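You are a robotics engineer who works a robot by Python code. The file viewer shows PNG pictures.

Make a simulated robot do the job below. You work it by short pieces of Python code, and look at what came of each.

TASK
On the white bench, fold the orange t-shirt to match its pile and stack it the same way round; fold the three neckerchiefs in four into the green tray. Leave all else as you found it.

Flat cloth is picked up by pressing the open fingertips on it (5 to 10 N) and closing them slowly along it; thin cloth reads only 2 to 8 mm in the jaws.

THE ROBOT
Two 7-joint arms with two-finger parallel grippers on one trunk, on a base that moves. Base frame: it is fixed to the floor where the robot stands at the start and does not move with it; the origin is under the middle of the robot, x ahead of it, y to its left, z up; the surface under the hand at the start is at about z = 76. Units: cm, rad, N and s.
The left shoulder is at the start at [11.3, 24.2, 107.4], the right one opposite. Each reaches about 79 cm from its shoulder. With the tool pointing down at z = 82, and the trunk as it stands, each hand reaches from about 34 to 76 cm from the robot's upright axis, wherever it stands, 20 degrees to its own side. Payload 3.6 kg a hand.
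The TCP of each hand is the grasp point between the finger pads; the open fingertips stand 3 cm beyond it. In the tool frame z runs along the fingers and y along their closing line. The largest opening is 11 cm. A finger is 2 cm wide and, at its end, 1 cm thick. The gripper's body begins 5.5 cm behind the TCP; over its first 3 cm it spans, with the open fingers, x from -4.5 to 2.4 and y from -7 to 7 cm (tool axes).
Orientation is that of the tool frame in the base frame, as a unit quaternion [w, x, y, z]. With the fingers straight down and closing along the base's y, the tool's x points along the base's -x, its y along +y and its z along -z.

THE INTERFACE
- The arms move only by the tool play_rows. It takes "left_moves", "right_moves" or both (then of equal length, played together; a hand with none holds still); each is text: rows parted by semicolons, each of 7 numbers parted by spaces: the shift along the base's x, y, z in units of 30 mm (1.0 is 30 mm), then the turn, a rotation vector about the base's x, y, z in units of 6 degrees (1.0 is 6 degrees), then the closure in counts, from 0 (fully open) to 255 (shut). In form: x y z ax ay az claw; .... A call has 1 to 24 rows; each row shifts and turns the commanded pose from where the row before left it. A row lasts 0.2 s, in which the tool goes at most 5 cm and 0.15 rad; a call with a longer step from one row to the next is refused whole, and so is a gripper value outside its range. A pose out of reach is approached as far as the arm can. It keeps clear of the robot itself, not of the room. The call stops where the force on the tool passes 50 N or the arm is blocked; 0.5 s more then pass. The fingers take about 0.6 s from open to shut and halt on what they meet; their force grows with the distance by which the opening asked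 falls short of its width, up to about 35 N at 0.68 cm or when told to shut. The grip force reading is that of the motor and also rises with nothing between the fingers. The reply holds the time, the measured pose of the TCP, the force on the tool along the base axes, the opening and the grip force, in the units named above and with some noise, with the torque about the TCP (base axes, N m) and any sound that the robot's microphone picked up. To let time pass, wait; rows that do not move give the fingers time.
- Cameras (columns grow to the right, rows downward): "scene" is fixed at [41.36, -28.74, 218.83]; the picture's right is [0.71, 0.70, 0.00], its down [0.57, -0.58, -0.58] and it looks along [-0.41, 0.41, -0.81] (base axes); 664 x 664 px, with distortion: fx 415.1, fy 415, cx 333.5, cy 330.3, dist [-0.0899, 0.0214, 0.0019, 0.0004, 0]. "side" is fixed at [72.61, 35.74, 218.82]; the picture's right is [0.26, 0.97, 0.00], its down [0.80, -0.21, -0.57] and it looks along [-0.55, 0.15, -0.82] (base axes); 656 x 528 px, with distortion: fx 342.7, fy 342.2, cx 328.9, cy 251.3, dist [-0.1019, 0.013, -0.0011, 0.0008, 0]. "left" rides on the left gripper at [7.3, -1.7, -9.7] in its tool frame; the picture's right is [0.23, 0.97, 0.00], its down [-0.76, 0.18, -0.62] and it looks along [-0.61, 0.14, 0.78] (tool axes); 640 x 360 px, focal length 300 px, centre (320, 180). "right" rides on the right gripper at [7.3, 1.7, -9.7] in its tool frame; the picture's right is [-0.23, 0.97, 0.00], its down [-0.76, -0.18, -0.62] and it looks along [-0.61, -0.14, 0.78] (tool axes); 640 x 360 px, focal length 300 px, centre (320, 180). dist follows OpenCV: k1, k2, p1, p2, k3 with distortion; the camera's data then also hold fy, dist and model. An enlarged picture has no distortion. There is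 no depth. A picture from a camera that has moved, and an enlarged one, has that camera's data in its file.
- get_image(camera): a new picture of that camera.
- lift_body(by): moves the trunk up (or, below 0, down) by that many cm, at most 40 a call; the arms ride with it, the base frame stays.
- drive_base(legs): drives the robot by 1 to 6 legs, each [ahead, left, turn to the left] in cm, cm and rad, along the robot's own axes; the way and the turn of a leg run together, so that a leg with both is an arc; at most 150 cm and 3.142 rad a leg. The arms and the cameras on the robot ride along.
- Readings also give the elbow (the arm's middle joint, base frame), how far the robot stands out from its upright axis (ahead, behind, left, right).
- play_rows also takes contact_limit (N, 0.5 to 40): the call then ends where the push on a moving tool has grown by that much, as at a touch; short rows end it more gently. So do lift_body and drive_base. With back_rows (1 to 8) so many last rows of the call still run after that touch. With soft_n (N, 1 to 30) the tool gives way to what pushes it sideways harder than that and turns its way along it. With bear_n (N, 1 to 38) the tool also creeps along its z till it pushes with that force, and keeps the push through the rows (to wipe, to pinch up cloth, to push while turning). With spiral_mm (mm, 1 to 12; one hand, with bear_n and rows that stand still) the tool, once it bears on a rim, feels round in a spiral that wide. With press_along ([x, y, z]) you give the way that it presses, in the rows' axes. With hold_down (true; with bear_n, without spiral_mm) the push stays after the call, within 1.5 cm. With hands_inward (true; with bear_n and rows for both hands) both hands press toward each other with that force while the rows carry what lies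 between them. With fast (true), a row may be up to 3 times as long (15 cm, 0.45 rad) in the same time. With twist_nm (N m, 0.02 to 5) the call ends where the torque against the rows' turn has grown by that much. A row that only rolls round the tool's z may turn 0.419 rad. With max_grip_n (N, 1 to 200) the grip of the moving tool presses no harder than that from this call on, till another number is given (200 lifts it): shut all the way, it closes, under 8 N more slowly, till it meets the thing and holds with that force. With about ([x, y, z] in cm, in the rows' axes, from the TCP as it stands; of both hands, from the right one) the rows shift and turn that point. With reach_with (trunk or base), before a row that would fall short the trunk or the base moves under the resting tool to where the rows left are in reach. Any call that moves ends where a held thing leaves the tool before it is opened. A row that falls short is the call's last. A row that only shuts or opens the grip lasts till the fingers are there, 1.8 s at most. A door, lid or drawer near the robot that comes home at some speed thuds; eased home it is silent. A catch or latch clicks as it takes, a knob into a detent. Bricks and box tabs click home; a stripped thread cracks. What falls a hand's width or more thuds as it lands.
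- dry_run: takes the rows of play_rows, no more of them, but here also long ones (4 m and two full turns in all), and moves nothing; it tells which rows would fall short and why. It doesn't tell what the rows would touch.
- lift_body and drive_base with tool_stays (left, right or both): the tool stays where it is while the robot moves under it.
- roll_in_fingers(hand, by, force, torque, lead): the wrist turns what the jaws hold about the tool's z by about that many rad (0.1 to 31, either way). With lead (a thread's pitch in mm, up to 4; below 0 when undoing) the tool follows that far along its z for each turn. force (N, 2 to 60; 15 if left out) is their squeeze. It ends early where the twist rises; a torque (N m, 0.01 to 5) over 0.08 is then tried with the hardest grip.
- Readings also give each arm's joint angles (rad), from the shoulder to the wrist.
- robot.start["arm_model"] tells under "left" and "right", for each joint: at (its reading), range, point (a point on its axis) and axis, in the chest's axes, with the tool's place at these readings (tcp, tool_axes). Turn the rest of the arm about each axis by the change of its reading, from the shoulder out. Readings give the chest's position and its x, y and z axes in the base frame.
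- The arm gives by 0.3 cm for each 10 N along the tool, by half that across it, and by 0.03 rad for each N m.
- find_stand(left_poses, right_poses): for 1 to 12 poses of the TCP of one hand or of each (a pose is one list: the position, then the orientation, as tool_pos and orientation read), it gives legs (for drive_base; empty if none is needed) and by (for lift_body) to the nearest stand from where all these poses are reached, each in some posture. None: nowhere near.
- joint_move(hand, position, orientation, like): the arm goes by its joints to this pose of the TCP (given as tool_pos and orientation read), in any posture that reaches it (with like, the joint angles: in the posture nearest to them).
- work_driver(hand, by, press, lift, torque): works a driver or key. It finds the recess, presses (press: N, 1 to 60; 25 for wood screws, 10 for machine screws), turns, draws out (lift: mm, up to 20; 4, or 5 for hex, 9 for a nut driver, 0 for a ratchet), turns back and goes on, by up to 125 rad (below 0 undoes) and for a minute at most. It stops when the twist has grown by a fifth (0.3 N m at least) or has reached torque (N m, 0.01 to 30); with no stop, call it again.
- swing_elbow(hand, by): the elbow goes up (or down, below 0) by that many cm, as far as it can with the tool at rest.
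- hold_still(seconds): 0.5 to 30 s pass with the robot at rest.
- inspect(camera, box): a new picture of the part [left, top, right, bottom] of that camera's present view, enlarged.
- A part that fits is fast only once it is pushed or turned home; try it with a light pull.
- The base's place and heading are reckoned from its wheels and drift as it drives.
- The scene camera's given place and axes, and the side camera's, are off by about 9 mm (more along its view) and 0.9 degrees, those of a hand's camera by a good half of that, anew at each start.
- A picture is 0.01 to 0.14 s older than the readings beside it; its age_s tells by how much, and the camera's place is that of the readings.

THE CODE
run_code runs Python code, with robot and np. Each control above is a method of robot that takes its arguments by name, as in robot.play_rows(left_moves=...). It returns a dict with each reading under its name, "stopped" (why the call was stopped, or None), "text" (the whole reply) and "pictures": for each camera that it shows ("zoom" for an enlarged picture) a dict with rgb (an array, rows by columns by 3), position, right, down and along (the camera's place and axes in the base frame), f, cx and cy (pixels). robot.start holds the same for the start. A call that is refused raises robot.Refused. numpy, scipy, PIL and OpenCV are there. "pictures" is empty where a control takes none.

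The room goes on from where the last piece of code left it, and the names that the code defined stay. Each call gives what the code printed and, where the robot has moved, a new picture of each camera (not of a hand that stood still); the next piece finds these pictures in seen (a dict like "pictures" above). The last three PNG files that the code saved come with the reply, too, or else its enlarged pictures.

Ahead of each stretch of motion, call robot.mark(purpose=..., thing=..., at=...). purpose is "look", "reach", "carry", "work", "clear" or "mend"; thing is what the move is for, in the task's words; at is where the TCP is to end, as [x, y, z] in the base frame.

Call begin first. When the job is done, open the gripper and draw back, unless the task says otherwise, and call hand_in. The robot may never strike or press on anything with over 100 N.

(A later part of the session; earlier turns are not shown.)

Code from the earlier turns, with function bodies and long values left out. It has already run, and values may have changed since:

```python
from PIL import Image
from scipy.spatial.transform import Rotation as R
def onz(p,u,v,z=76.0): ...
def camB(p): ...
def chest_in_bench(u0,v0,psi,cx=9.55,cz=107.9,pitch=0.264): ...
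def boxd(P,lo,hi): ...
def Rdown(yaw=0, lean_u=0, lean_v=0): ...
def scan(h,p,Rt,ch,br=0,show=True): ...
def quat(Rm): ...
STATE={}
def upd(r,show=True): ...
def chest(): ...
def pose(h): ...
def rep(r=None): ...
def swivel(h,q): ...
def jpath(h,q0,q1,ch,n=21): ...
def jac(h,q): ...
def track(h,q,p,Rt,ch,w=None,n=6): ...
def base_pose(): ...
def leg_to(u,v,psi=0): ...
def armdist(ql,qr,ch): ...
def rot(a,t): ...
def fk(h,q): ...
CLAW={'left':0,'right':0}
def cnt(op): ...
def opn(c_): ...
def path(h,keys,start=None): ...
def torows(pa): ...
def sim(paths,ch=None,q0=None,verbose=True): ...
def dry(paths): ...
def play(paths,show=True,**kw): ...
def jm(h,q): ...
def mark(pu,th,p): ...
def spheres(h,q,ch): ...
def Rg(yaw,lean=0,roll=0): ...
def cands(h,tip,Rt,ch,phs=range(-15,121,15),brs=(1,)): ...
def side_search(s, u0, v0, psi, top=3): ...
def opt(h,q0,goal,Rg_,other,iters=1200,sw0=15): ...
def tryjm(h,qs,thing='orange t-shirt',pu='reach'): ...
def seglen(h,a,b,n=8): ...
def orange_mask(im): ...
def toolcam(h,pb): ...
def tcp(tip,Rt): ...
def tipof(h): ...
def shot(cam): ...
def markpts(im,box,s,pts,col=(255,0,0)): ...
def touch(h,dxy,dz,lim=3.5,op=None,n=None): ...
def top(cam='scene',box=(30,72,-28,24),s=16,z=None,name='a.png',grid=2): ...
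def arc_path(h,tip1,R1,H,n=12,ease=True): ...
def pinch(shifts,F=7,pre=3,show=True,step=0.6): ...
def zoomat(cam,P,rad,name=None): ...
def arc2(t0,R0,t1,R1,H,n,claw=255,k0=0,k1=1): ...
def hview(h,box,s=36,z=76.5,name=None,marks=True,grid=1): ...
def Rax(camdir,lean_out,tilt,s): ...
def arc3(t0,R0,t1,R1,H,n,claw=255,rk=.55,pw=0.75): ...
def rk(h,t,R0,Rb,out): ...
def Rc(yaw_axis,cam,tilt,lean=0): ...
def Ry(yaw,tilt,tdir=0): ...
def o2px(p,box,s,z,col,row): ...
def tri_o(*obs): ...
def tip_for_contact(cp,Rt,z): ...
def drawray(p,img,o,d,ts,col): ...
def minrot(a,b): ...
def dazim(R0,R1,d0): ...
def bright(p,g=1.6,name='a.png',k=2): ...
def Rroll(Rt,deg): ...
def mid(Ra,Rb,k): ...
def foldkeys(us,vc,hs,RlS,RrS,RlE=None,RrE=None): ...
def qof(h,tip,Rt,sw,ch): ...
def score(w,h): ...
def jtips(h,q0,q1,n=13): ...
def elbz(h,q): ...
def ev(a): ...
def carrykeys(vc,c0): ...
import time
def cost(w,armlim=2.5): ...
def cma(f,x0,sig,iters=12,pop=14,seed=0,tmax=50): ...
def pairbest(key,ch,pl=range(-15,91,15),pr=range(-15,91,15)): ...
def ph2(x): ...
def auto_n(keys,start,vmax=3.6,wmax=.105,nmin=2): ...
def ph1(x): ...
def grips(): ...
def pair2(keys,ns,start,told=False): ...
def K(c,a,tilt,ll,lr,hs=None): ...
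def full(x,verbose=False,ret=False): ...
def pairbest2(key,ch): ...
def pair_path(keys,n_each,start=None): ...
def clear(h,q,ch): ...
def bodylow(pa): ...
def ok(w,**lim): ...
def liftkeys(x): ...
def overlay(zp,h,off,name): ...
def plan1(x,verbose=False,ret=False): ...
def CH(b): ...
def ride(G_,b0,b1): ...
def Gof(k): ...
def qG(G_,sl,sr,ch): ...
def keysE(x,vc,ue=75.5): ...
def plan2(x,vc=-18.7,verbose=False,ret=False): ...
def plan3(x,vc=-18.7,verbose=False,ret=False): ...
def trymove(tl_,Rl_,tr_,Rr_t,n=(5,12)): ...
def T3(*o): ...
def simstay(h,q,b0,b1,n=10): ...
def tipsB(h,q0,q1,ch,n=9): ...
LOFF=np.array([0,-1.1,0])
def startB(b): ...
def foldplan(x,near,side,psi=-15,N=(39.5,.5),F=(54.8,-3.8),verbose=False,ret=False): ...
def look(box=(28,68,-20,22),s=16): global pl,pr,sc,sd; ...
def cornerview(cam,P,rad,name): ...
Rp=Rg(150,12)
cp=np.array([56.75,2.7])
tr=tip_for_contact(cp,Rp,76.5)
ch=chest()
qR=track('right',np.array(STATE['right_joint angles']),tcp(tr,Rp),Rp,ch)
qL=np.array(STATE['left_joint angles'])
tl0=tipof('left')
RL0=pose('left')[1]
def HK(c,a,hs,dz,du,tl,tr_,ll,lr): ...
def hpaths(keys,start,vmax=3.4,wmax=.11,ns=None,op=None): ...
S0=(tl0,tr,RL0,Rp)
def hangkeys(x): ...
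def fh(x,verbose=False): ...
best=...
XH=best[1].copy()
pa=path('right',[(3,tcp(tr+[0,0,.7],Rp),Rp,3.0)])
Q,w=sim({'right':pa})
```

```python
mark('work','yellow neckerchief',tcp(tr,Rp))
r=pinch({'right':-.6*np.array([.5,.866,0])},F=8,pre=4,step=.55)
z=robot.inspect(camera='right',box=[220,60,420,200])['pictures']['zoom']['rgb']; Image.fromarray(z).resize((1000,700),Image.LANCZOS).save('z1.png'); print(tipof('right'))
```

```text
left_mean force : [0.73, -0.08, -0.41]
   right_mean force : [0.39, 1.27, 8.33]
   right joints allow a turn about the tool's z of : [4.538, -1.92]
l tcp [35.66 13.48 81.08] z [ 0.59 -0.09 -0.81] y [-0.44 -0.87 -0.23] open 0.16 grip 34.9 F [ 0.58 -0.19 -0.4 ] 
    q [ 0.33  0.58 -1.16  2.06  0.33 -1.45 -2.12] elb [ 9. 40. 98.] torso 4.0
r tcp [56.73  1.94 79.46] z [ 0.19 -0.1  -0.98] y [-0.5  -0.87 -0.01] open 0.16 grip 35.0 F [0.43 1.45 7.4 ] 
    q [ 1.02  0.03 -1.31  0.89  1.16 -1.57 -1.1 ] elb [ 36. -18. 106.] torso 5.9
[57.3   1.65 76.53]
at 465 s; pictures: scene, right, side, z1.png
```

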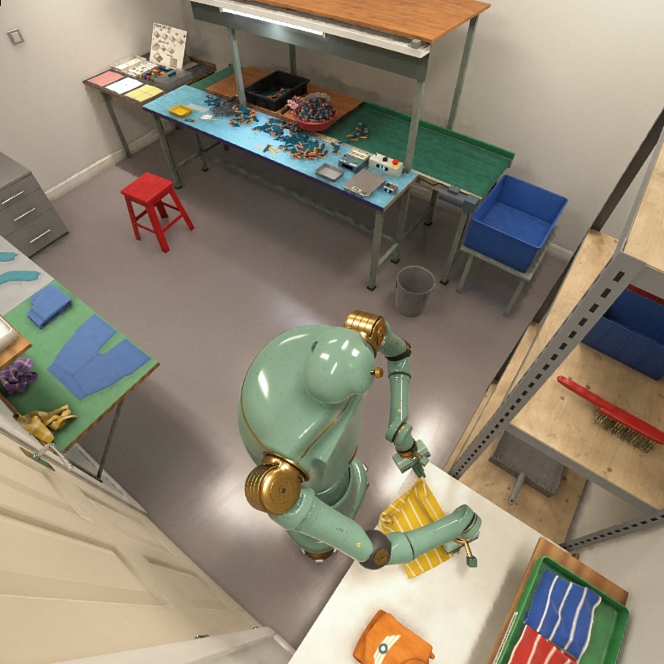

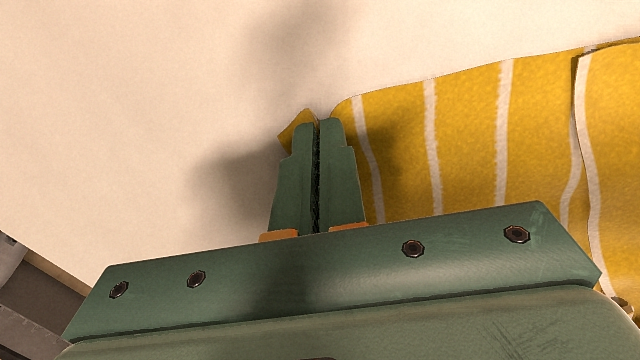

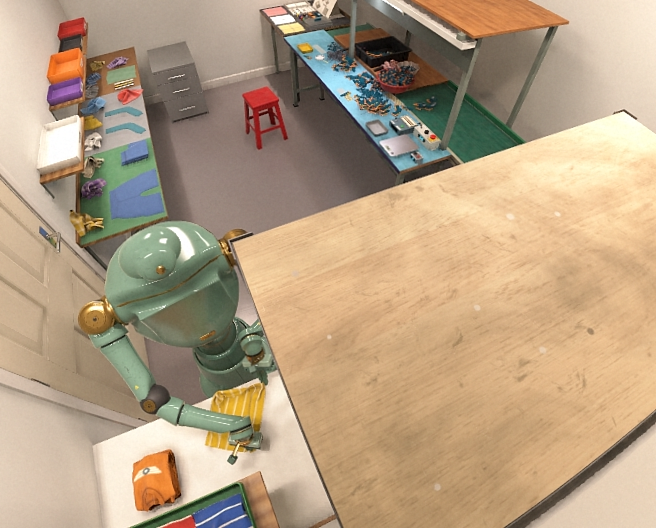

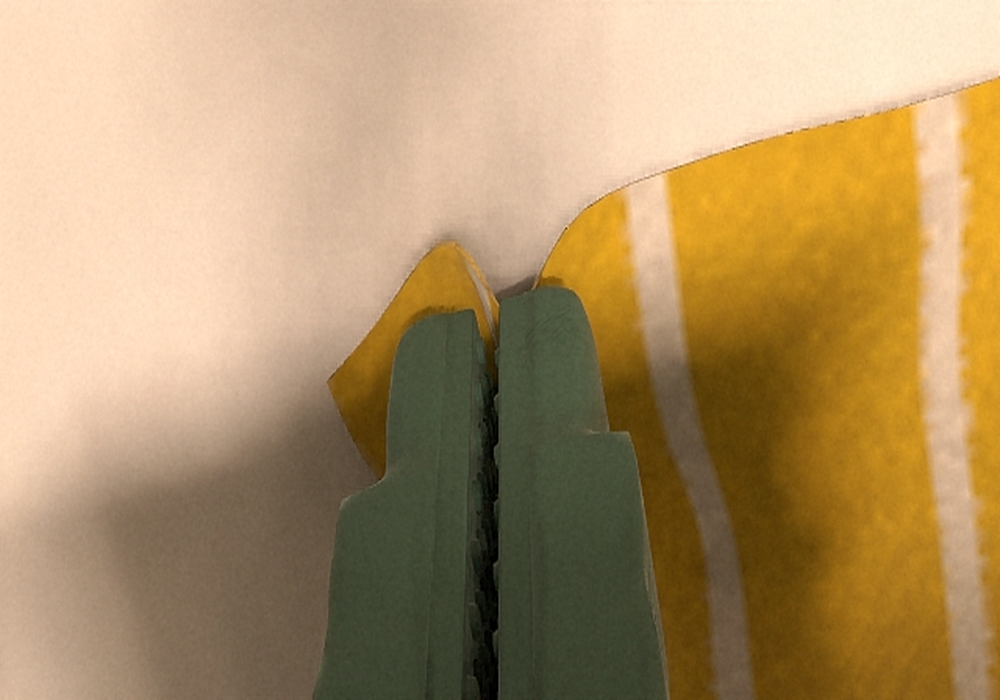

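```python
S0=(tipof('left'),tipof('right'),pose('left')[1],pose('right')[1])
XH[0]=55.3
up,lay=hangkeys(XH); pp=hpaths(up,S0,vmax=2.8,wmax=.1); Q,w=sim(pp)
print([round(float(np.linalg.norm(a[0]+3*a[1][:,2]-LOFF-b[0]-3*b[1][:,2])),1) for a,b in zip(pp['left'],pp['right'])])
if ok(w):
    mark('work','yellow neckerchief',pp['right'][-1][0]); r=play(pp)
    c_=(tipof('left')+tipof('right'))/2-[0,0,12]
    zs=zoomat('scene',c_,20,'z1.png'); zd=zoomat('side',c_,20,'z2.png'); pl=shot('left'); pr=shot('right')
    Image.fromarray(np.vstack([pl['rgb'],pr['rgb']])).resize((1120,1260),Image.LANCZOS).save('h.png')
```

```text
sim 12 rows {'l.post': (4.36, 12), 'l.rackshelf': (4.67, 12), 'l.torso': (4.14, 1), 'r.shelf': (2.97, 12), 'r.camarm': (4.5, 11)}
    left [ 0.9   0.26 -0.79  2.04  1.45 -2.08 -2.31] sw 36
    right [ 1.17  0.58 -0.97  1.64  1.47 -1.87 -0.69] sw 60
[23.7, 23.4, 23.1, 22.7, 22.6, 22.5, 22.6, 22.7, 22.8, 22.8, 22.8, 22.8, 22.8]
   left joints allow a turn about the tool's z of : [0.698, -5.411]
   right joints allow a turn about the tool's z of : [3.665, -2.269]
l tcp [ 47.97   6.96 106.97] z [ 0.45 -0.37 -0.81] y [-0.74 -0.66 -0.11] open 0.16 grip 34.9 F [ 0.25 -0.34 -0.9 ] 
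    q [ 0.91  0.27 -0.79  2.04  1.46 -2.07 -2.31] elb [ 27.  34. 105.] post 4.3
r tcp [ 63.06 -10.4  103.83] z [ 0.41  0.14 -0.9 ] y [-0.68 -0.61 -0.4 ] open 0.16 grip 35.2 F [ 0.17 -0.23 -0.3 ] 
    q [ 1.17  0.58 -0.97  1.64  1.48 -1.87 -0.69] elb [ 39. -35. 113.] shelf 2.9
at 470 s; pictures: scene, right, left, side, z1.png, z2.png, h.png
```

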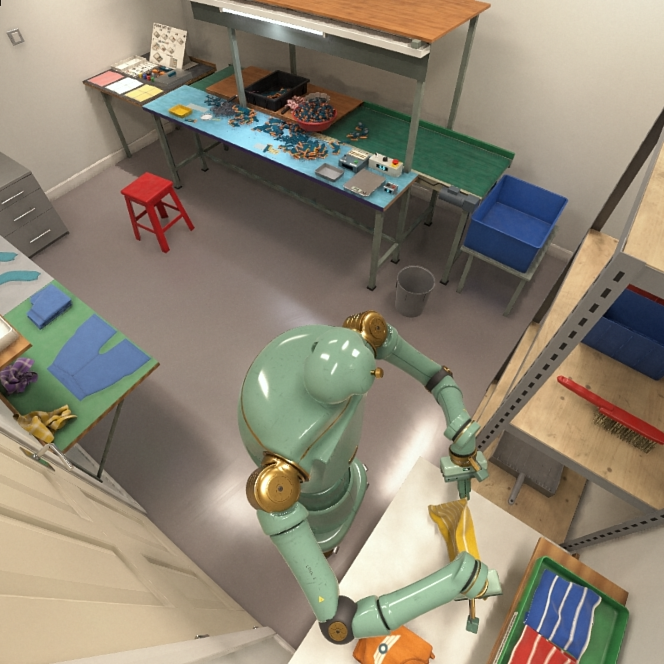

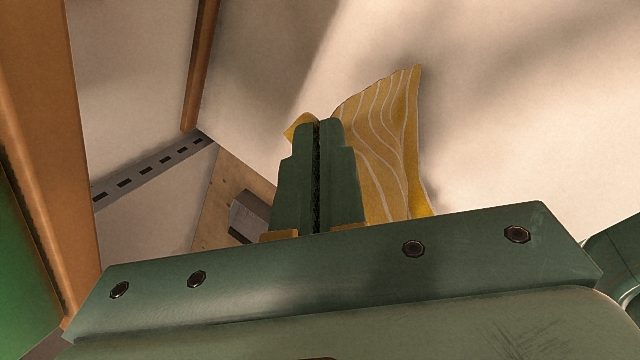

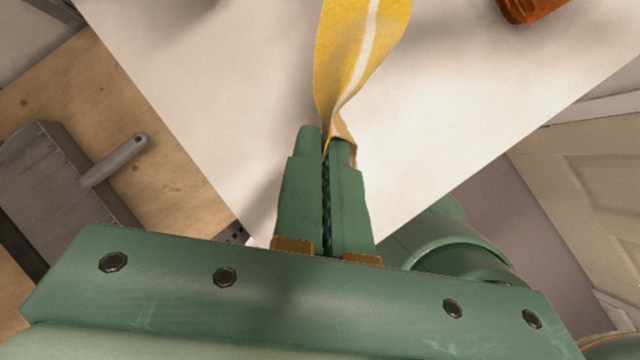

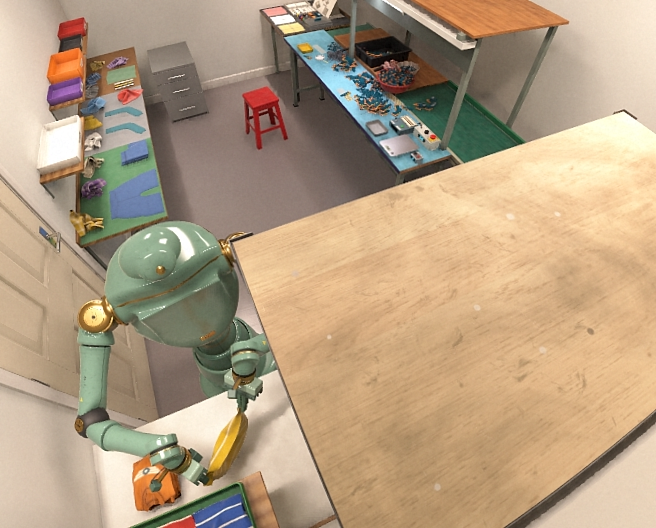

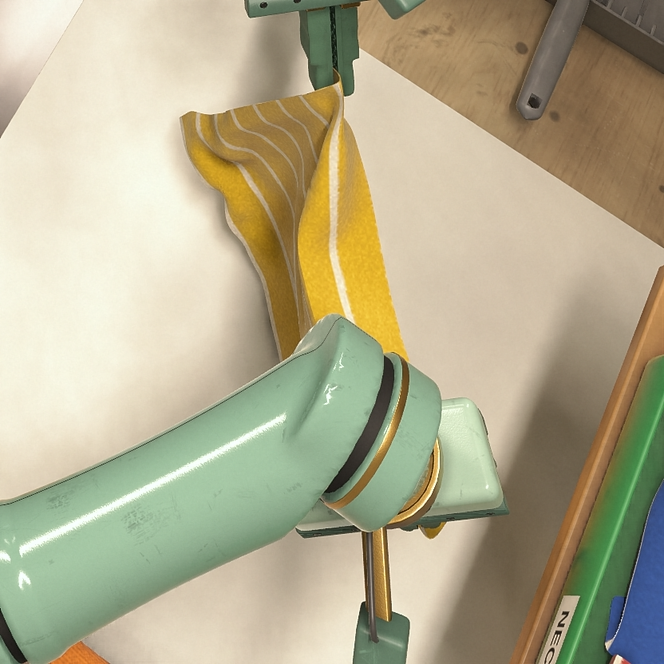

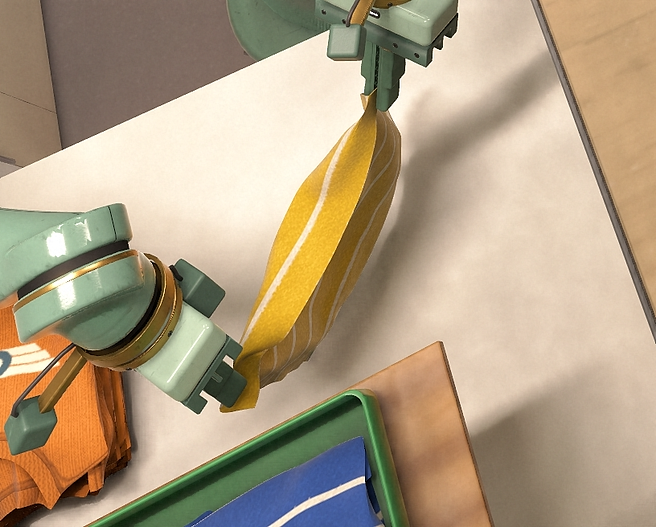

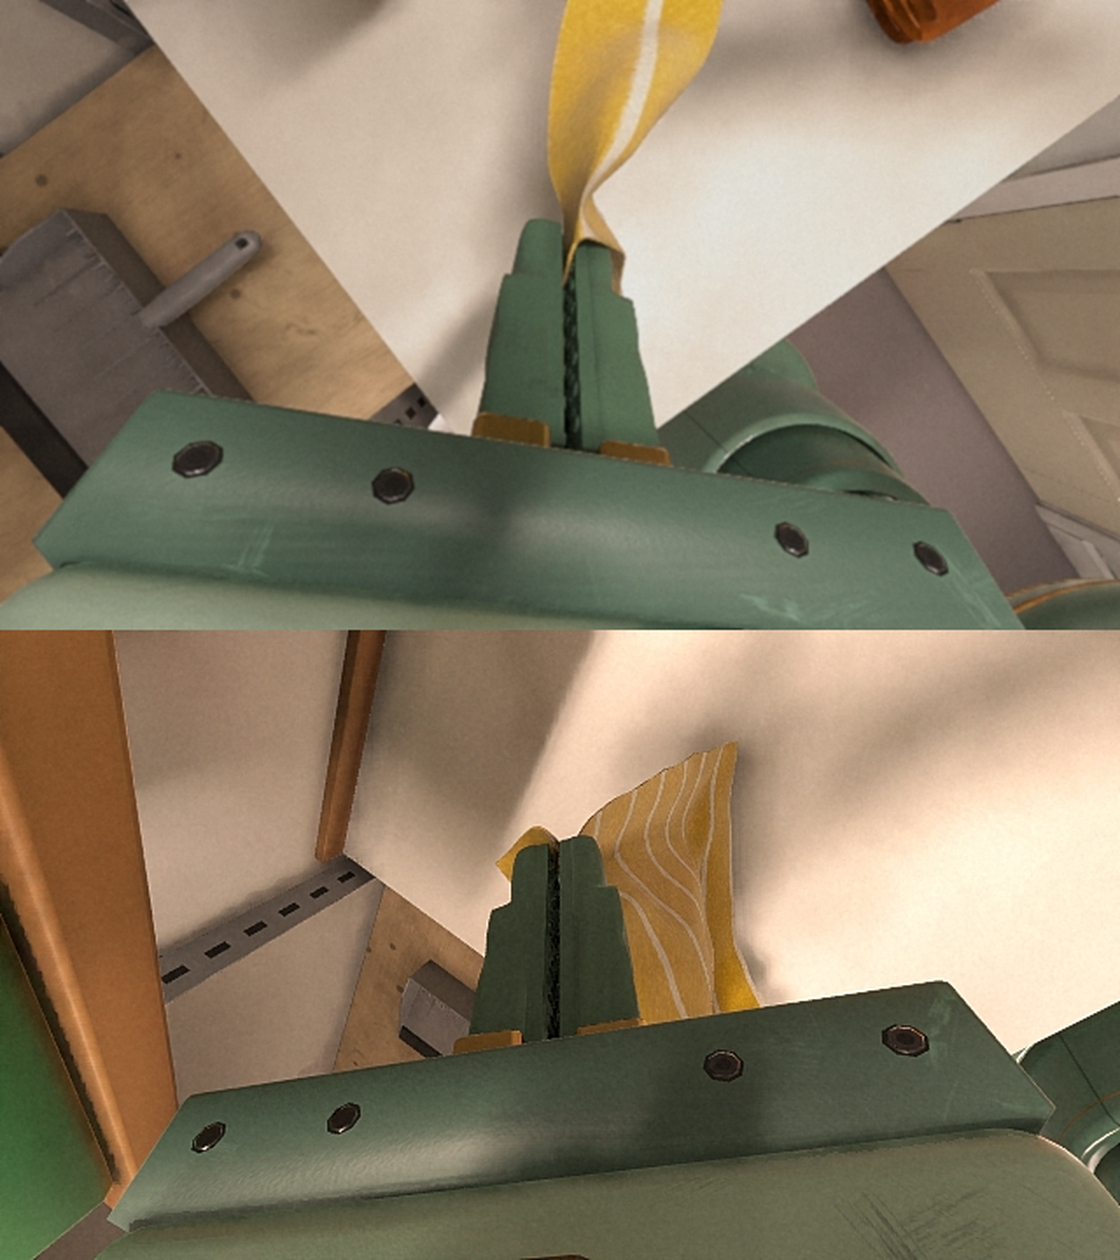

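```python
zr=camB(robot.inspect(camera='right',box=[300,45,460,225])['pictures']['zoom']); print(zr['rgb'].shape); 
Image.fromarray(bright(zr['rgb']) if False else zr['rgb']).resize((zr['rgb'].shape[1]*2,zr['rgb'].shape[0]*2),Image.LANCZOS).save('z1.png')
zs=zoomat('scene',[51,2,82],12); Image.fromarray(zs['rgb']).resize((1328,1328),Image.LANCZOS).save('z2.png')
zd=zoomat('side',[58,-2,86],14); Image.fromarray(zd['rgb']).resize((1312,1056),Image.LANCZOS).save('z3.png')
```

```text
(360, 640, 3)
at 470 s; pictures: z1.png, z2.png, z3.png
```

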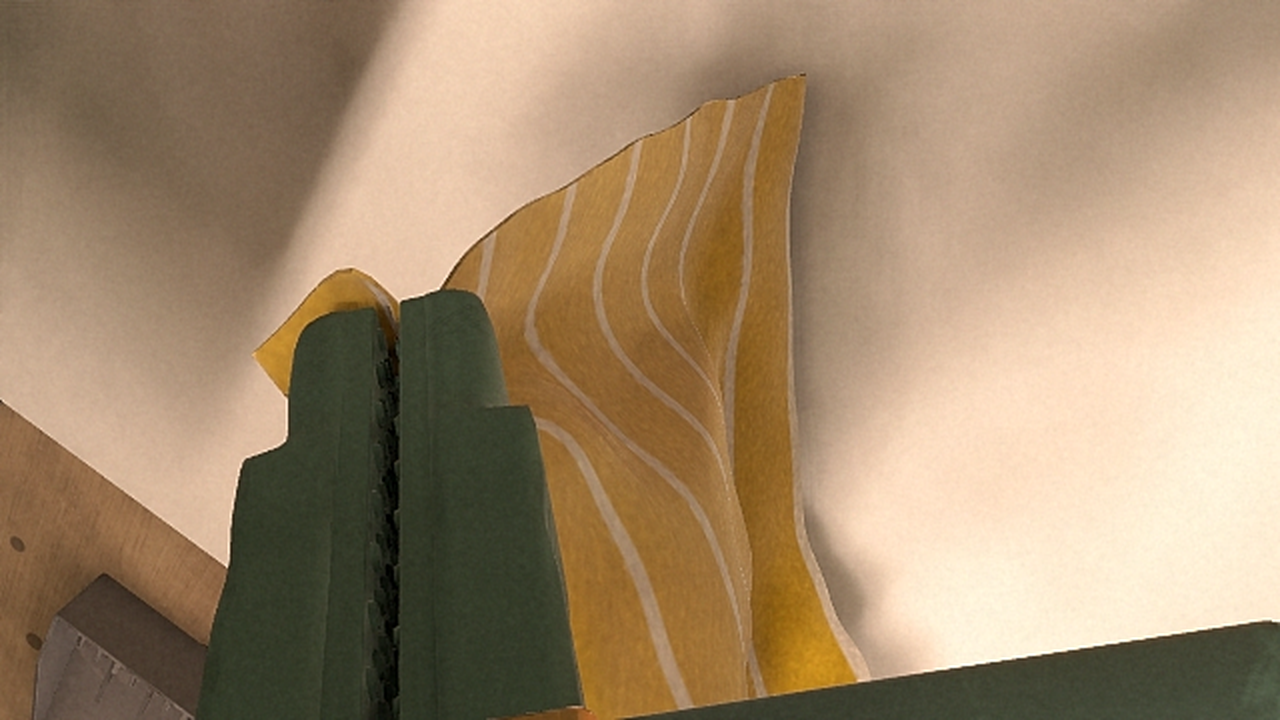

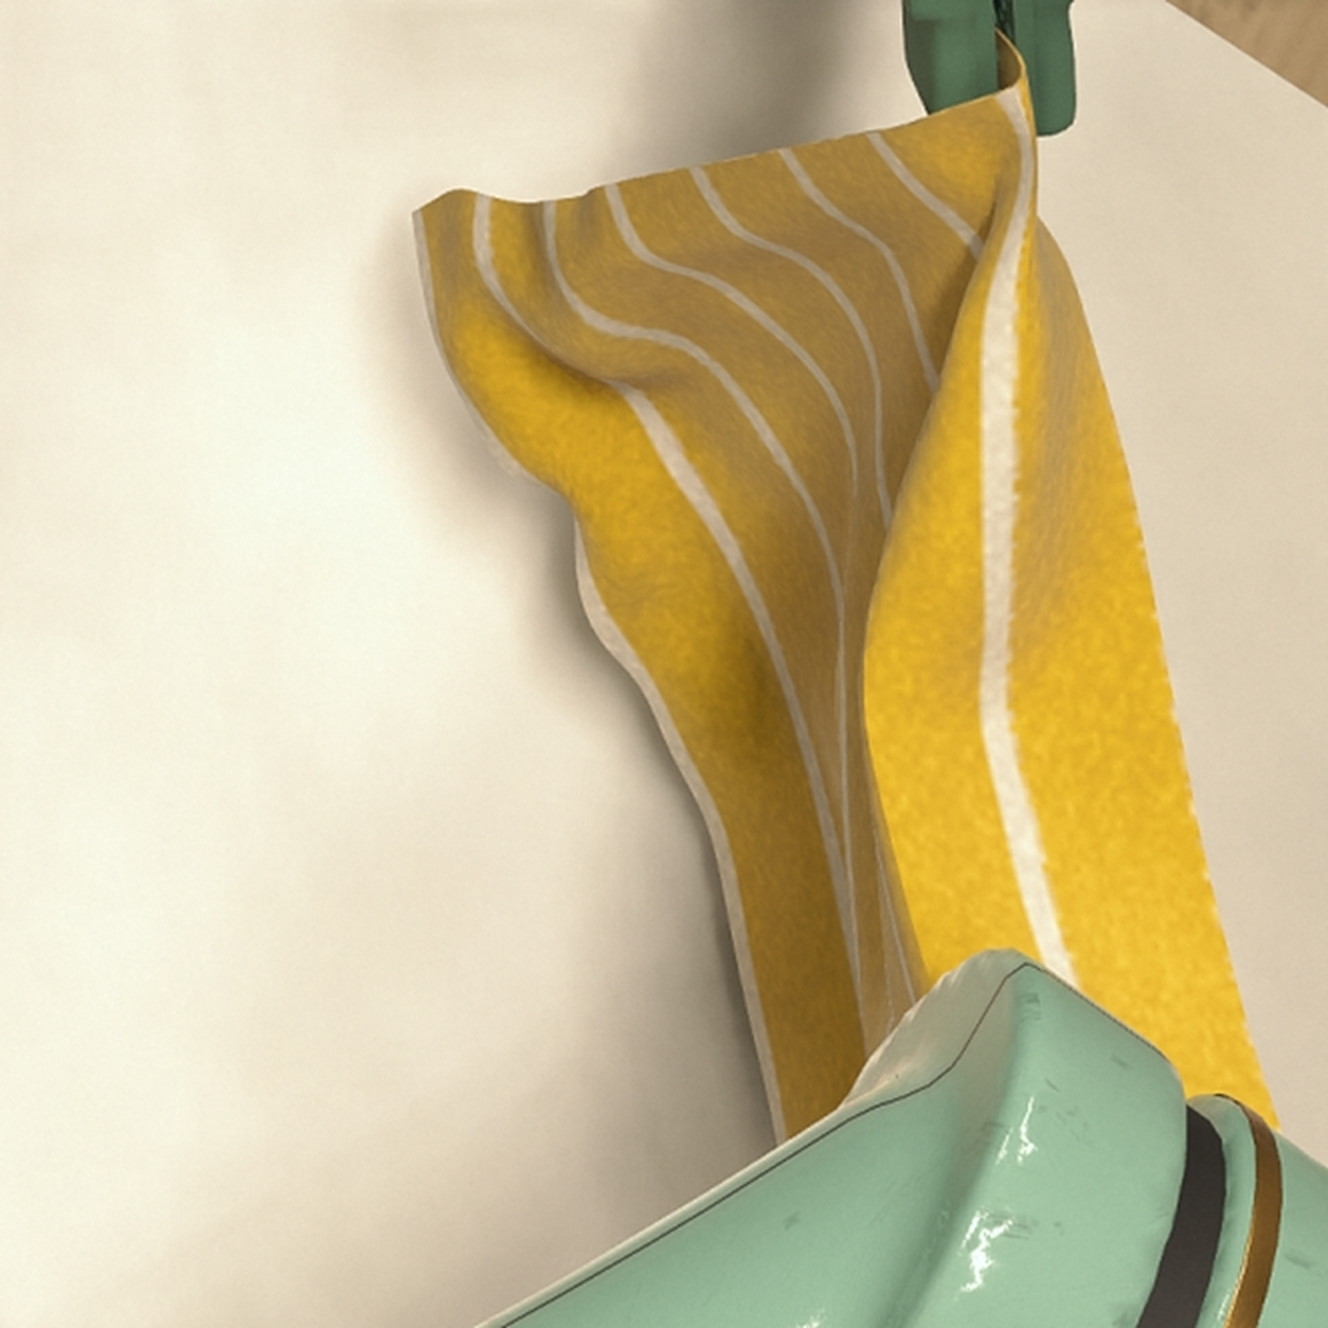

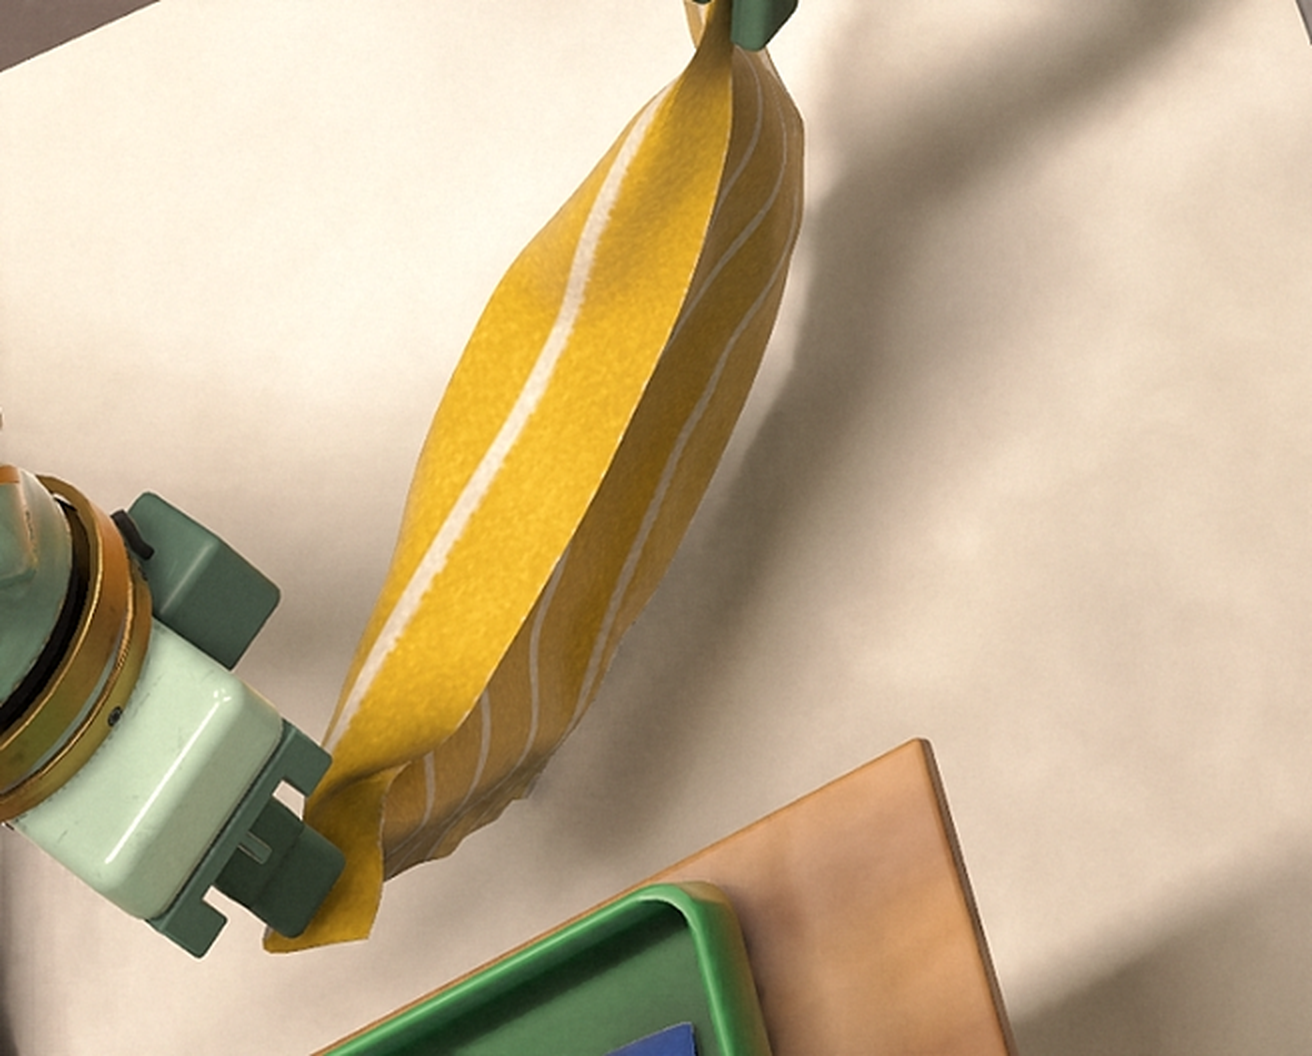

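```python
import linecache
fn=hangkeys.__code__.co_filename; print(fn, plan3.__code__.co_filename)
pre=fn.rstrip('>').rstrip('0123456789')
mine=[k for k in linecache.cache if k.startswith(pre)]
print(len(mine))
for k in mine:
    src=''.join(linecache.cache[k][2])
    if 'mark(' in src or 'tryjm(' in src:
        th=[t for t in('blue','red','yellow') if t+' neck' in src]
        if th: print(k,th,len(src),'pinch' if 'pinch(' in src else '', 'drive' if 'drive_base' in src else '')
```

```text
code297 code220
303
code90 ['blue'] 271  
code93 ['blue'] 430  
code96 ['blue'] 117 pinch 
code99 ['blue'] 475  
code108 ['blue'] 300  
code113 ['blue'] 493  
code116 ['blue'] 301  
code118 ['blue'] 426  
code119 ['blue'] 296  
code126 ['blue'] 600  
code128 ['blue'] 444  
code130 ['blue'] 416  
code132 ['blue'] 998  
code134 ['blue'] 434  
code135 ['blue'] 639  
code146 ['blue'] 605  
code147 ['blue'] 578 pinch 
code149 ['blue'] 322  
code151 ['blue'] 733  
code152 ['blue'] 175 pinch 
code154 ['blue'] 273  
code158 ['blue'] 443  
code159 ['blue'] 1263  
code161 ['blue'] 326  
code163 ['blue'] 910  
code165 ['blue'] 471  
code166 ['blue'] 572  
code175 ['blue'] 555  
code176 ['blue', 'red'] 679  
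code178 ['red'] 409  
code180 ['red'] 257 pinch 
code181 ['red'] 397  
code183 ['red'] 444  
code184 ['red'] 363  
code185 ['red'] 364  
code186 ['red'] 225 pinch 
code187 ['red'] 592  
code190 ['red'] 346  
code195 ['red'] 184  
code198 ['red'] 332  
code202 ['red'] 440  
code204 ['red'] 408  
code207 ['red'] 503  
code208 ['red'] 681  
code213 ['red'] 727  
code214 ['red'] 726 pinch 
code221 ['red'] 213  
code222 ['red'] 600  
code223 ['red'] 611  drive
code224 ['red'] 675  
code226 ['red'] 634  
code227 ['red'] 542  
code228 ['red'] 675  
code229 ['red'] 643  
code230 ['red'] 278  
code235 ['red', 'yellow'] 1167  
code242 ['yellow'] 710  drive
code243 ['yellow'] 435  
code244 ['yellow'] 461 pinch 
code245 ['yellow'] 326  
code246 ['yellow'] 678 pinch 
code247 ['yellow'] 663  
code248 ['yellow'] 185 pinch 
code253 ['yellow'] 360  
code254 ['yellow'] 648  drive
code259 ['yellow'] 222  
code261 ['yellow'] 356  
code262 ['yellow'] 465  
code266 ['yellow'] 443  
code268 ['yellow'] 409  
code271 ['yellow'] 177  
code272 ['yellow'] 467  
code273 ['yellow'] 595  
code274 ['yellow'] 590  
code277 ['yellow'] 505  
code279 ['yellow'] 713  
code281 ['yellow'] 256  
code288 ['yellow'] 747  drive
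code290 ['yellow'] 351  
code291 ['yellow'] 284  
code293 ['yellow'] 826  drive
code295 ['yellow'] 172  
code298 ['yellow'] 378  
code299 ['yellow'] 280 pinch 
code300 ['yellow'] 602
at 470 s; pictures: none, as the robot has not moved
```

```python
from scipy.optimize import least_squares
def rayd(p,x,y):
    d=p['along']+(x-p['cx'])/p['f']*p['right']+(y-p['cy'])/p['f']*p['down']; return d/np.linalg.norm(d)
a_=np.radians(XH[2]); dd=np.array([np.cos(a_),np.sin(a_),0]); ee=np.array(ev(XH[2]))
def chain(p,pts,start,l0):
    o=np.array(p['position']); P=np.array(start); out=[]; L=l0
    for x,y in pts:
        d=rayd(p,x/2,y/2); t0=(P-o)@d; h2=L*L-np.linalg.norm(o+t0*d-P)**2; P=o+(t0+np.sqrt(max(h2,0)))*d; out.append(P); L=3.22
    return np.array(out)
tR=tipof('right'); tL=tipof('left')-LOFF
cr=chain(zr,[(490,235),(572,187),(638,142),(688,118),(732,99),(771,85),(805,75)],tR,2.1)
print('right edge (d,e,z) rel. right tip'); print(np.c_[(cr-tR)@dd,(cr-tR)@ee,cr[:,2]].round(1))
cl=chain(zs,[(1005,92),(872,133),(785,150),(697,168),(610,187),(549,202),(482,195),(415,212)],tL,1.6)
print('left edge rel. left tip'); print(np.c_[(cl-tL)@dd,(cl-tL)@ee,cl[:,2]].round(1))
for zz in (77,78,79):
    pts=[onz(zs,x/2,y/2,zz) for x,y in[(415,212),(440,350),(520,470),(580,570),(640,670),(720,840),(775,1120)]]
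    print(zz,[(round(float((np.array(P)-tR)@dd),1),round(float((np.array(P)-tR)@ee),1)) for P in pts])
```

```text
right edge (d,e,z) rel. right tip
[[-0.6 -1.  99.4]
 [-0.6 -0.7 96.2]
 [-0.7 -0.5 93. ]
 [-0.7 -0.1 89.8]
 [-0.8  0.3 86.6]
 [-1.   0.8 83.4]
 [-1.2  1.2 80.2]]
left edge rel. left tip
[[  0.6   0.1 103.1]
 [ -1.    0.2 100.3]
 [ -1.7   0.7  97.2]
 [ -2.5   1.2  94.1]
 [ -3.4   1.6  91. ]
 [ -3.8   2.1  87.8]
 [ -4.3   2.9  84.8]
 [ -4.9   3.4  81.7]]
77 [(-3.6, 26.9), (-3.7, 24.2), (-2.7, 21.8), (-1.9, 19.8), (-1.2, 17.9), (-0.4, 14.7), (-0.7, 9.8)]
78 [(-3.9, 26.7), (-4.0, 24.0), (-2.9, 21.6), (-2.2, 19.6), (-1.5, 17.7), (-0.7, 14.6), (-0.9, 9.8)]
79 [(-4.1, 26.5), (-4.2, 23.8), (-3.2, 21.4), (-2.4, 19.5), (-1.7, 17.6), (-0.9, 14.5), (-1.2, 9.7)]
at 470 s; pictures: none, as the robot has not moved
```

```python
def chain_sim(rows,mu,th0,k=3.0,gap=3.7,n=10,l=2.1,drag=.5,tau=.07,T=None,dt=4e-4):
    """2-D chains in batch (mu, th0 arrays). x = lay direction (hand goes to -x). rows: (dx,dz) per 0.2 s"""
    mu=np.asarray(mu,float); Bn=len(mu); g=981.; m=np.ones(n+1)*l; m[-1]=l/2; w=1/m; w[0]=0
    X=np.zeros((Bn,n+1,2)); X[:,:,1]=gap+l*np.arange(n,-1,-1); V=np.zeros_like(X); rest=np.zeros((Bn,n-1)); rest[:,-1]=-np.asarray(th0)*.5; rest[:,-2]=-np.asarray(th0)*.5
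    P=np.vstack([[0,0],np.cumsum(rows,0)]); ts=np.arange(len(P))*.2; T=ts[-1]+.5; a=np.zeros(2); b=np.zeros(2); top=X[0,0].copy(); t=-.5; fl=None
    while t<T:
        aim=np.array([np.interp(t,ts,P[:,0]),np.interp(t,ts,P[:,1])]); a+=(aim-a)*dt/tau; b+=(a-b)*dt/tau
        E=X[:,1:]-X[:,:-1]; ang=np.arctan2(E[...,0],-E[...,1]); d=(np.diff(ang,axis=1)+np.pi)%(2*np.pi)-np.pi; M=k*g*(d-rest)
        Tq=np.zeros((Bn,n)); Tq[:,1:]-=M; Tq[:,:-1]+=M; N_=np.stack([np.cos(ang),np.sin(ang)],-1)/l*Tq[...,None]
        F=np.zeros_like(X); F[:,1:]+=N_; F[:,:-1]-=N_; V+=dt*(F*w[None,:,None]); V[:,1:,1]-=g*dt; V*=1-dt*(drag if t>0 else 14)
        Y=X+V*dt; Y[:,0]=top+b; pen=np.zeros((Bn,n+1))
        for it in range(4):
            for s in(0,1):
                i=np.arange(s,n,2); E=Y[:,i+1]-Y[:,i]; L=np.linalg.norm(E,axis=-1,keepdims=True); c=(L-l)*E/L/(w[i]+w[i+1])[None,:,None]; Y[:,i]+=c*w[i][None,:,None]; Y[:,i+1]-=c*w[i+1][None,:,None]
            p=np.maximum(0,-Y[...,1]); Y[...,1]+=p; sl=Y[...,0]-X[...,0]; Y[...,0]-=np.clip(sl,-mu[:,None]*p,mu[:,None]*p)
        V=(Y-X)/dt; X=Y; t+=dt
        if fl is None and t>=0: e=X[:,-1]-X[:,-2]; fl=np.degrees(np.arctan2(-e[:,0],-e[:,1]))
    return X,fl
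MU=np.repeat([.3,.6,1.],4); TH_=np.tile([.4,.9,1.4,2.0],3)
def trial(name,rows,**kw):
    X,fl=chain_sim(np.array(rows,float),MU,TH_,**kw); e=X[:,-1]-X[:,-2]
    print(name,'flare',fl[:4].round(0),'| ok',''.join('+' if v>1 else '-' for v in e[:,0]),'edge x',X[:,-1,0].round(1))
t_=time.time()
trial('slow',[(-1.5,-1.2)]*5+[(-1.4,-1.9)]*5)
trial('norm',[(-4.1,-2.8),(-4,-2.9),(-3.3,-3.7),(-2,-4),(-1,-2.2)])
trial('fast7',[(-6.5,-3.8),(-5.5,-5.5),(-2.5,-6)])
trial('fast10',[(-9.5,-5.5),(-5,-9.5)])
trial('fast10b',[(-10,-4),(-4.5,-11)])
print(time.time()-t_)
```

```text
slow flare [ 8. 17. 27. 38.] | ok ------------ edge x [-5.8 -8.2 -8.3 -8.2 -5.  -5.8 -6.4 -7.  -4.8 -5.8 -6.4 -6.9]
norm flare [ 8. 17. 27. 38.] | ok ++-++++-+++- edge x [ -6.   -4.4 -11.1  -4.2  -5.7  -3.7  -4.2  -8.7  -5.3  -3.1  -4.1  -5. ]
fast7 flare [ 8. 17. 27. 38.] | ok ++++++++++++ edge x [-6.4 -6.8 -6.  -5.2 -7.  -5.7 -5.1 -4.5 -6.1 -5.  -4.5 -3.9]
fast10 flare [ 8. 17. 27. 38.] | ok ++++++++++++ edge x [-5.6 -5.5 -4.5 -4.5 -4.4 -4.8 -3.4 -3.3 -4.6 -4.3 -3.1 -3. ]
fast10b flare [ 8. 17. 27. 38.] | ok ++++++++++++ edge x [-6.2 -6.3 -6.3 -5.6 -4.7 -6.  -5.1 -4.5 -4.2 -5.4 -4.7 -4.2]
8.016375064849854
at 470 s; pictures: none, as the robot has not moved
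```

```python
MU=np.repeat([.25,.5,1.],4); TH_=np.tile([.3,1.,1.8,2.7],3)
C_={'A':[(-6.5,-3.8),(-5.5,-5.5),(-2.5,-6)],'B':[(-8.5,-5.2),(-5,-7),(-1,-3)],'C':[(-9.5,-5.5),(-5,-9.5)],'D':[(-10.5,-7),(-4,-8)]}
for kw in (dict(gap=3.0),dict(gap=5.5),dict(k=1.5),dict(k=6.),dict(tau=.11),dict(drag=3.)):
    print(kw)
    for n_,rows in C_.items(): trial('  '+n_,rows,**kw)
```

```text
{'gap': 3.0}
  A flare [ 6. 19. 34. 53.] | ok +++-+++-++++ edge x [-5.8 -5.7 -4.7 -9.7 -5.8 -4.7 -3.8 -6.7 -5.3 -3.5 -2.9 -3.1]
  B flare [ 6. 19. 34. 53.] | ok +++-++++++++ edge x [-5.7 -4.7 -4.3 -9.9 -6.1 -3.5 -3.2 -3.2 -5.2 -2.5 -2.6 -2.9]
  C flare [ 6. 19. 34. 53.] | ok +++-++++++++ edge x [-4.8 -3.6 -4.  -9.1 -4.8 -2.4 -2.7 -2.9 -4.1 -1.8 -2.2 -2.4]
  D flare [ 6. 19. 34. 53.] | ok +++-++++++++ edge x [-4.  -4.  -4.4 -9.7 -2.2 -2.6 -2.9 -3.2 -1.4 -1.9 -2.2 -2.3]
{'gap': 5.5}
  A flare [ 6. 19. 34. 53.] | ok +++++++-+++- edge x [ -9.7  -7.6  -4.7  -5.3 -11.1  -6.9  -6.5 -11.9  -9.7  -6.4  -6.1  -7. ]
  B flare [ 6. 19. 34. 53.] | ok +++-++++++++ edge x [ -9.4  -9.4  -8.6 -12.3  -7.9  -8.7  -7.4  -6.7  -6.6  -7.4  -6.2  -5.7]
  C flare [ 6. 19. 34. 53.] | ok +++-++++++++ edge x [ -8.4  -8.6  -7.7 -12.3  -6.5  -7.8  -6.2  -5.7  -5.1  -6.7  -5.3  -5.2]
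  D flare [ 6. 19. 34. 53.] | ok ++++++++++++ edge x [-9.  -9.1 -8.7 -7.5 -7.  -7.3 -7.  -6.3 -5.5 -6.  -6.  -5.6]
{'k': 1.5}
  A flare [ 4. 12. 22. 34.] | ok ++++++++++++ edge x [-6.9 -6.9 -6.5 -5.6 -5.7 -7.7 -5.4 -4.7 -4.7 -6.5 -4.6 -4. ]
  B flare [ 4. 12. 22. 34.] | ok ++++++++++++ edge x [-7.1 -7.1 -6.  -5.6 -5.3 -6.5 -4.9 -4.5 -4.  -6.2 -3.9 -3.7]
  C flare [ 4. 12. 22. 34.] | ok ++++++++++++ edge x [-6.1 -6.  -5.4 -5.2 -4.3 -6.  -4.  -3.7 -3.6 -5.1 -3.2 -3.1]
  D flare [ 4. 12. 22. 34.] | ok ++++++++++++ edge x [-6.1 -5.4 -5.4 -5.5 -4.7 -3.8 -4.  -4.  -4.1 -3.1 -3.1 -3.1]
{'k': 6.0}
  A flare [ 8. 26. 49. 76.] | ok ++--+++-+++- edge x [ -6.3  -5.4 -11.7 -11.7  -7.3  -4.6  -4.3  -9.5  -6.2  -3.6  -4.   -7.7]
  B flare [ 8. 26. 49. 76.] | ok +++-+++-++++ edge x [ -6.5  -6.1  -5.1 -11.   -5.5  -4.9  -4.2  -8.1  -5.1  -3.8  -3.5  -4.1]
  C flare [ 8. 26. 49. 76.] | ok +++-+++-++++ edge x [ -5.8  -5.   -4.6 -10.3  -4.4  -3.7  -3.3  -7.8  -4.7  -3.   -2.9  -3.7]
  D flare [ 8. 26. 49. 76.] | ok +++-+++-++++ edge x [ -6.2  -4.9  -4.8 -10.7  -6.   -3.6  -3.5  -8.2  -5.5  -2.7  -2.9  -3.4]
{'tau': 0.11}
  A flare [ 6. 19. 34. 53.] | ok ++--+++-+++- edge x [-6.6 -4.8 -9.5 -6.  -7.4 -3.9 -4.  -8.5 -6.4 -3.2 -3.7 -4.4]
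  B flare [ 6. 19. 34. 53.] | ok +++-+++-++++ edge x [-6.  -5.6 -5.  -9.9 -7.6 -4.4 -4.1 -7.2 -6.5 -3.5 -3.2 -3.6]
  C flare [ 6. 19. 34. 53.] | ok +++-+++-++++ edge x [-5.6 -4.7 -4.2 -9.6 -6.8 -3.5 -3.4 -6.9 -6.5 -2.9 -2.8 -3.2]
  D flare [ 6. 19. 34. 53.] | ok +++-++++++++ edge x [-5.7 -4.6 -4.2 -9.7 -7.4 -3.4 -3.2 -3.3 -6.7 -2.7 -2.6 -2.9]
{'drag': 3.0}
  A flare [ 6. 19. 34. 53.] | ok +++-+++-++++ edge x [-4.3 -4.  -3.5 -8.4 -5.2 -3.3 -3.1 -6.5 -4.7 -2.6 -2.7 -2.9]
  B flare [ 6. 19. 34. 53.] | ok +++-++++++++ edge x [-4.4 -3.6 -3.5 -8.3 -4.2 -2.8 -2.8 -2.9 -4.9 -2.2 -2.3 -2.6]
  C flare [ 6. 19. 34. 53.] | ok +++-++++++++ edge x [-3.6 -2.6 -3.1 -8.  -3.6 -1.7 -2.2 -2.5 -4.4 -1.3 -1.7 -2.1]
  D flare [ 6. 19. 34. 53.] | ok +++-++++++++ edge x [-2.3 -2.7 -3.2 -8.2 -1.6 -1.7 -2.2 -2.5 -1.3 -1.2 -1.8 -2. ]
at 470 s; pictures: none, as the robot has not moved
```

```python
S1=(tipof('left'),tipof('right'),pose('left')[1],pose('right')[1]); A_=XH[2]
def REL(xl,zl,xr,zr,tl,tr_,ll,lr,w=.4):
    return (S1[0]+dd*xl+ee*w+[0,0,76.5+zl-S1[0][2]],S1[1]+dd*xr-ee*w+[0,0,76.5+zr-S1[1][2]],Rc(A_,-1,tl,ll),Rc(A_,-1,tr_,lr))
print(S1[0],S1[1],XH)
for tl,ll in((6,-35),(0,-30),(0,-24),(-6,-24)):
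    kA=[REL(-10,20.1,-10,17.8,tl,16,ll,-9,.3),REL(-14,12.8,-14,9.8,tl,10,ll,-7)]
    kB=[REL(-10,9.5,-11.5,6.5,tl,8,ll,-6),REL(-5,1.5,-8.5,1,tl,5,ll,-6)]
    print(tl,ll); sim(hpaths(kA,S1,ns=[5,4])); Q,w=sim(hpaths(kA+kB,S1,ns=[5,4,3,4]))
```

```text
[ 49.33   5.86 104.53] [ 64.28 -10.   101.12] [ 55.3   -2.79  41.85   6.53  23.86 -34.99  -9.96   0.02  18.03 -32.03  -5.62]
6 -35
sim 9 rows {'r.shelf': (4.29, 1), 'r.camarm': (4.38, 3)}
    left [ 0.55  0.22 -1.17  2.08  0.8  -1.75 -2.3 ] sw 25
    right [ 0.84  0.83 -1.03  1.81  1.41 -1.73 -0.77] sw 71
sim 16 rows {'r.shelf': (4.29, 1), 'r.camarm': (4.38, 3), 'r.pile': (4.61, 15)}
    left [ 0.58  0.34 -1.18  1.68  0.69 -1.14 -2.67] sw 38
    right [ 0.87  0.53 -1.08  1.3   1.28 -1.6  -0.99] sw 64
0 -30
sim 9 rows {'r.shelf': (4.29, 1), 'r.camarm': (4.38, 3)}
    left [ 0.58  0.18 -1.11  2.03  1.   -1.85 -2.26] sw 25
    right [ 0.84  0.83 -1.03  1.81  1.41 -1.73 -0.77] sw 71
sim 16 rows {'r.shelf': (4.29, 1), 'r.camarm': (4.38, 3), 'r.pile': (4.61, 15)}
    left [ 0.58  0.29 -1.08  1.63  0.89 -1.28 -2.73] sw 35
    right [ 0.87  0.53 -1.08  1.3   1.28 -1.6  -0.99] sw 64
0 -24
sim 9 rows {'r.shelf': (4.29, 1), 'r.camarm': (4.38, 3)}
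    left [ 0.66  0.14 -1.14  1.97  1.14 -1.99 -2.15] sw 28
    right [ 0.84  0.83 -1.03  1.81  1.41 -1.73 -0.77] sw 71
sim 16 rows {'r.shelf': (4.29, 1), 'r.camarm': (4.38, 3), 'r.pile': (4.61, 15)}
    left [ 0.63  0.24 -1.1   1.58  0.96 -1.43 -2.67] sw 35
    right [ 0.87  0.53 -1.08  1.3   1.28 -1.6  -0.99] sw 64
-6 -24
sim 9 rows {'r.shelf': (4.29, 1), 'r.camarm': (4.38, 3)}
    left [ 0.63  0.15 -1.06  1.95  1.22 -1.95 -2.21] sw 26
    right [ 0.84  0.83 -1.03  1.81  1.41 -1.73 -0.77] sw 71
sim 16 rows {'r.shelf': (4.29, 1), 'r.camarm': (4.38, 3), 'r.pile': (4.61, 15)}
    left [ 0.59  0.22 -0.99  1.54  1.07 -1.46 -2.76] sw 31
    right [ 0.87  0.53 -1.08  1.3   1.28 -1.6  -0.99] sw 64
at 470 s; pictures: none, as the robot has not moved
```

```python
kA=[REL(-10,20.1,-10,17.8,5,17,-34,-9,.3),REL(-14,12.8,-14,9.8,3,10,-33,-7)]
Q,w=sim(hpaths(kA,S1,ns=[5,4])); pp=hpaths(kA,S1,ns=[1,1]); print(torows(pp['left']),torows(pp['right'])); t_=dry(pp)
if ok(w) and 'short' not in t_.lower().replace('no row falls short','').replace('none falls short',''):
    mark('work','yellow neckerchief',pp['right'][-1][0]); r=play(pp,fast=True)
    c_=[50,-7,78]; zs=zoomat('scene',c_,19,'z1.png'); zd=zoomat('side',c_,19,'z2.png'); pl=shot('left'); pr=shot('right')
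    Image.fromarray(np.vstack([pl['rgb'],pr['rgb']])).resize((1120,1260),Image.LANCZOS).save('h.png')
```

```text
sim 9 rows {'r.shelf': (4.33, 1), 'r.camarm': (4.4, 3)}
    left [ 0.56  0.2  -1.14  2.06  0.89 -1.79 -2.29] sw 25
    right [ 0.84  0.83 -1.03  1.81  1.41 -1.73 -0.77] sw 71
['-2.1549 -2.5212 -2.6308 -0.0607 0.2737 0.0182 255', '-0.8368 -1.0016 -2.4217 -0.1541 0.3391 0.0116 255'] ['-1.9460 -2.5795 -2.2321 -0.7509 0.7865 0.0192 255', '-0.7140 -0.9878 -2.6337 -0.7016 0.9868 0.0779 255']
dry: every row is in reach
   left joints allow a turn about the tool's z of : [2.269, -1.396]
   right joints allow a turn about the tool's z of : [3.84, -2.269]
l tcp [37.56 -2.05 91.77] z [ 0.4  -0.37 -0.84] y [-0.74 -0.67 -0.06] open 0.16 grip 35.5 F [ 0.2  -0.03 -0.8 ] 
    q [ 0.55  0.2  -1.13  2.06  0.88 -1.79 -2.29] elb [18. 30. 97.] torso 5.6
r tcp [ 53.59 -19.64  89.21] z [ 0.22  0.02 -0.98] y [-0.73 -0.66 -0.18] open 0.16 grip 35.2 F [ 0.03  0.2  -0.2 ] 
    q [ 0.84  0.83 -1.03  1.81  1.4  -1.73 -0.77] elb [ 31. -43. 109.] camarm 4.9
at 472 s; pictures: scene, right, left, side, z1.png, z2.png, h.png
```

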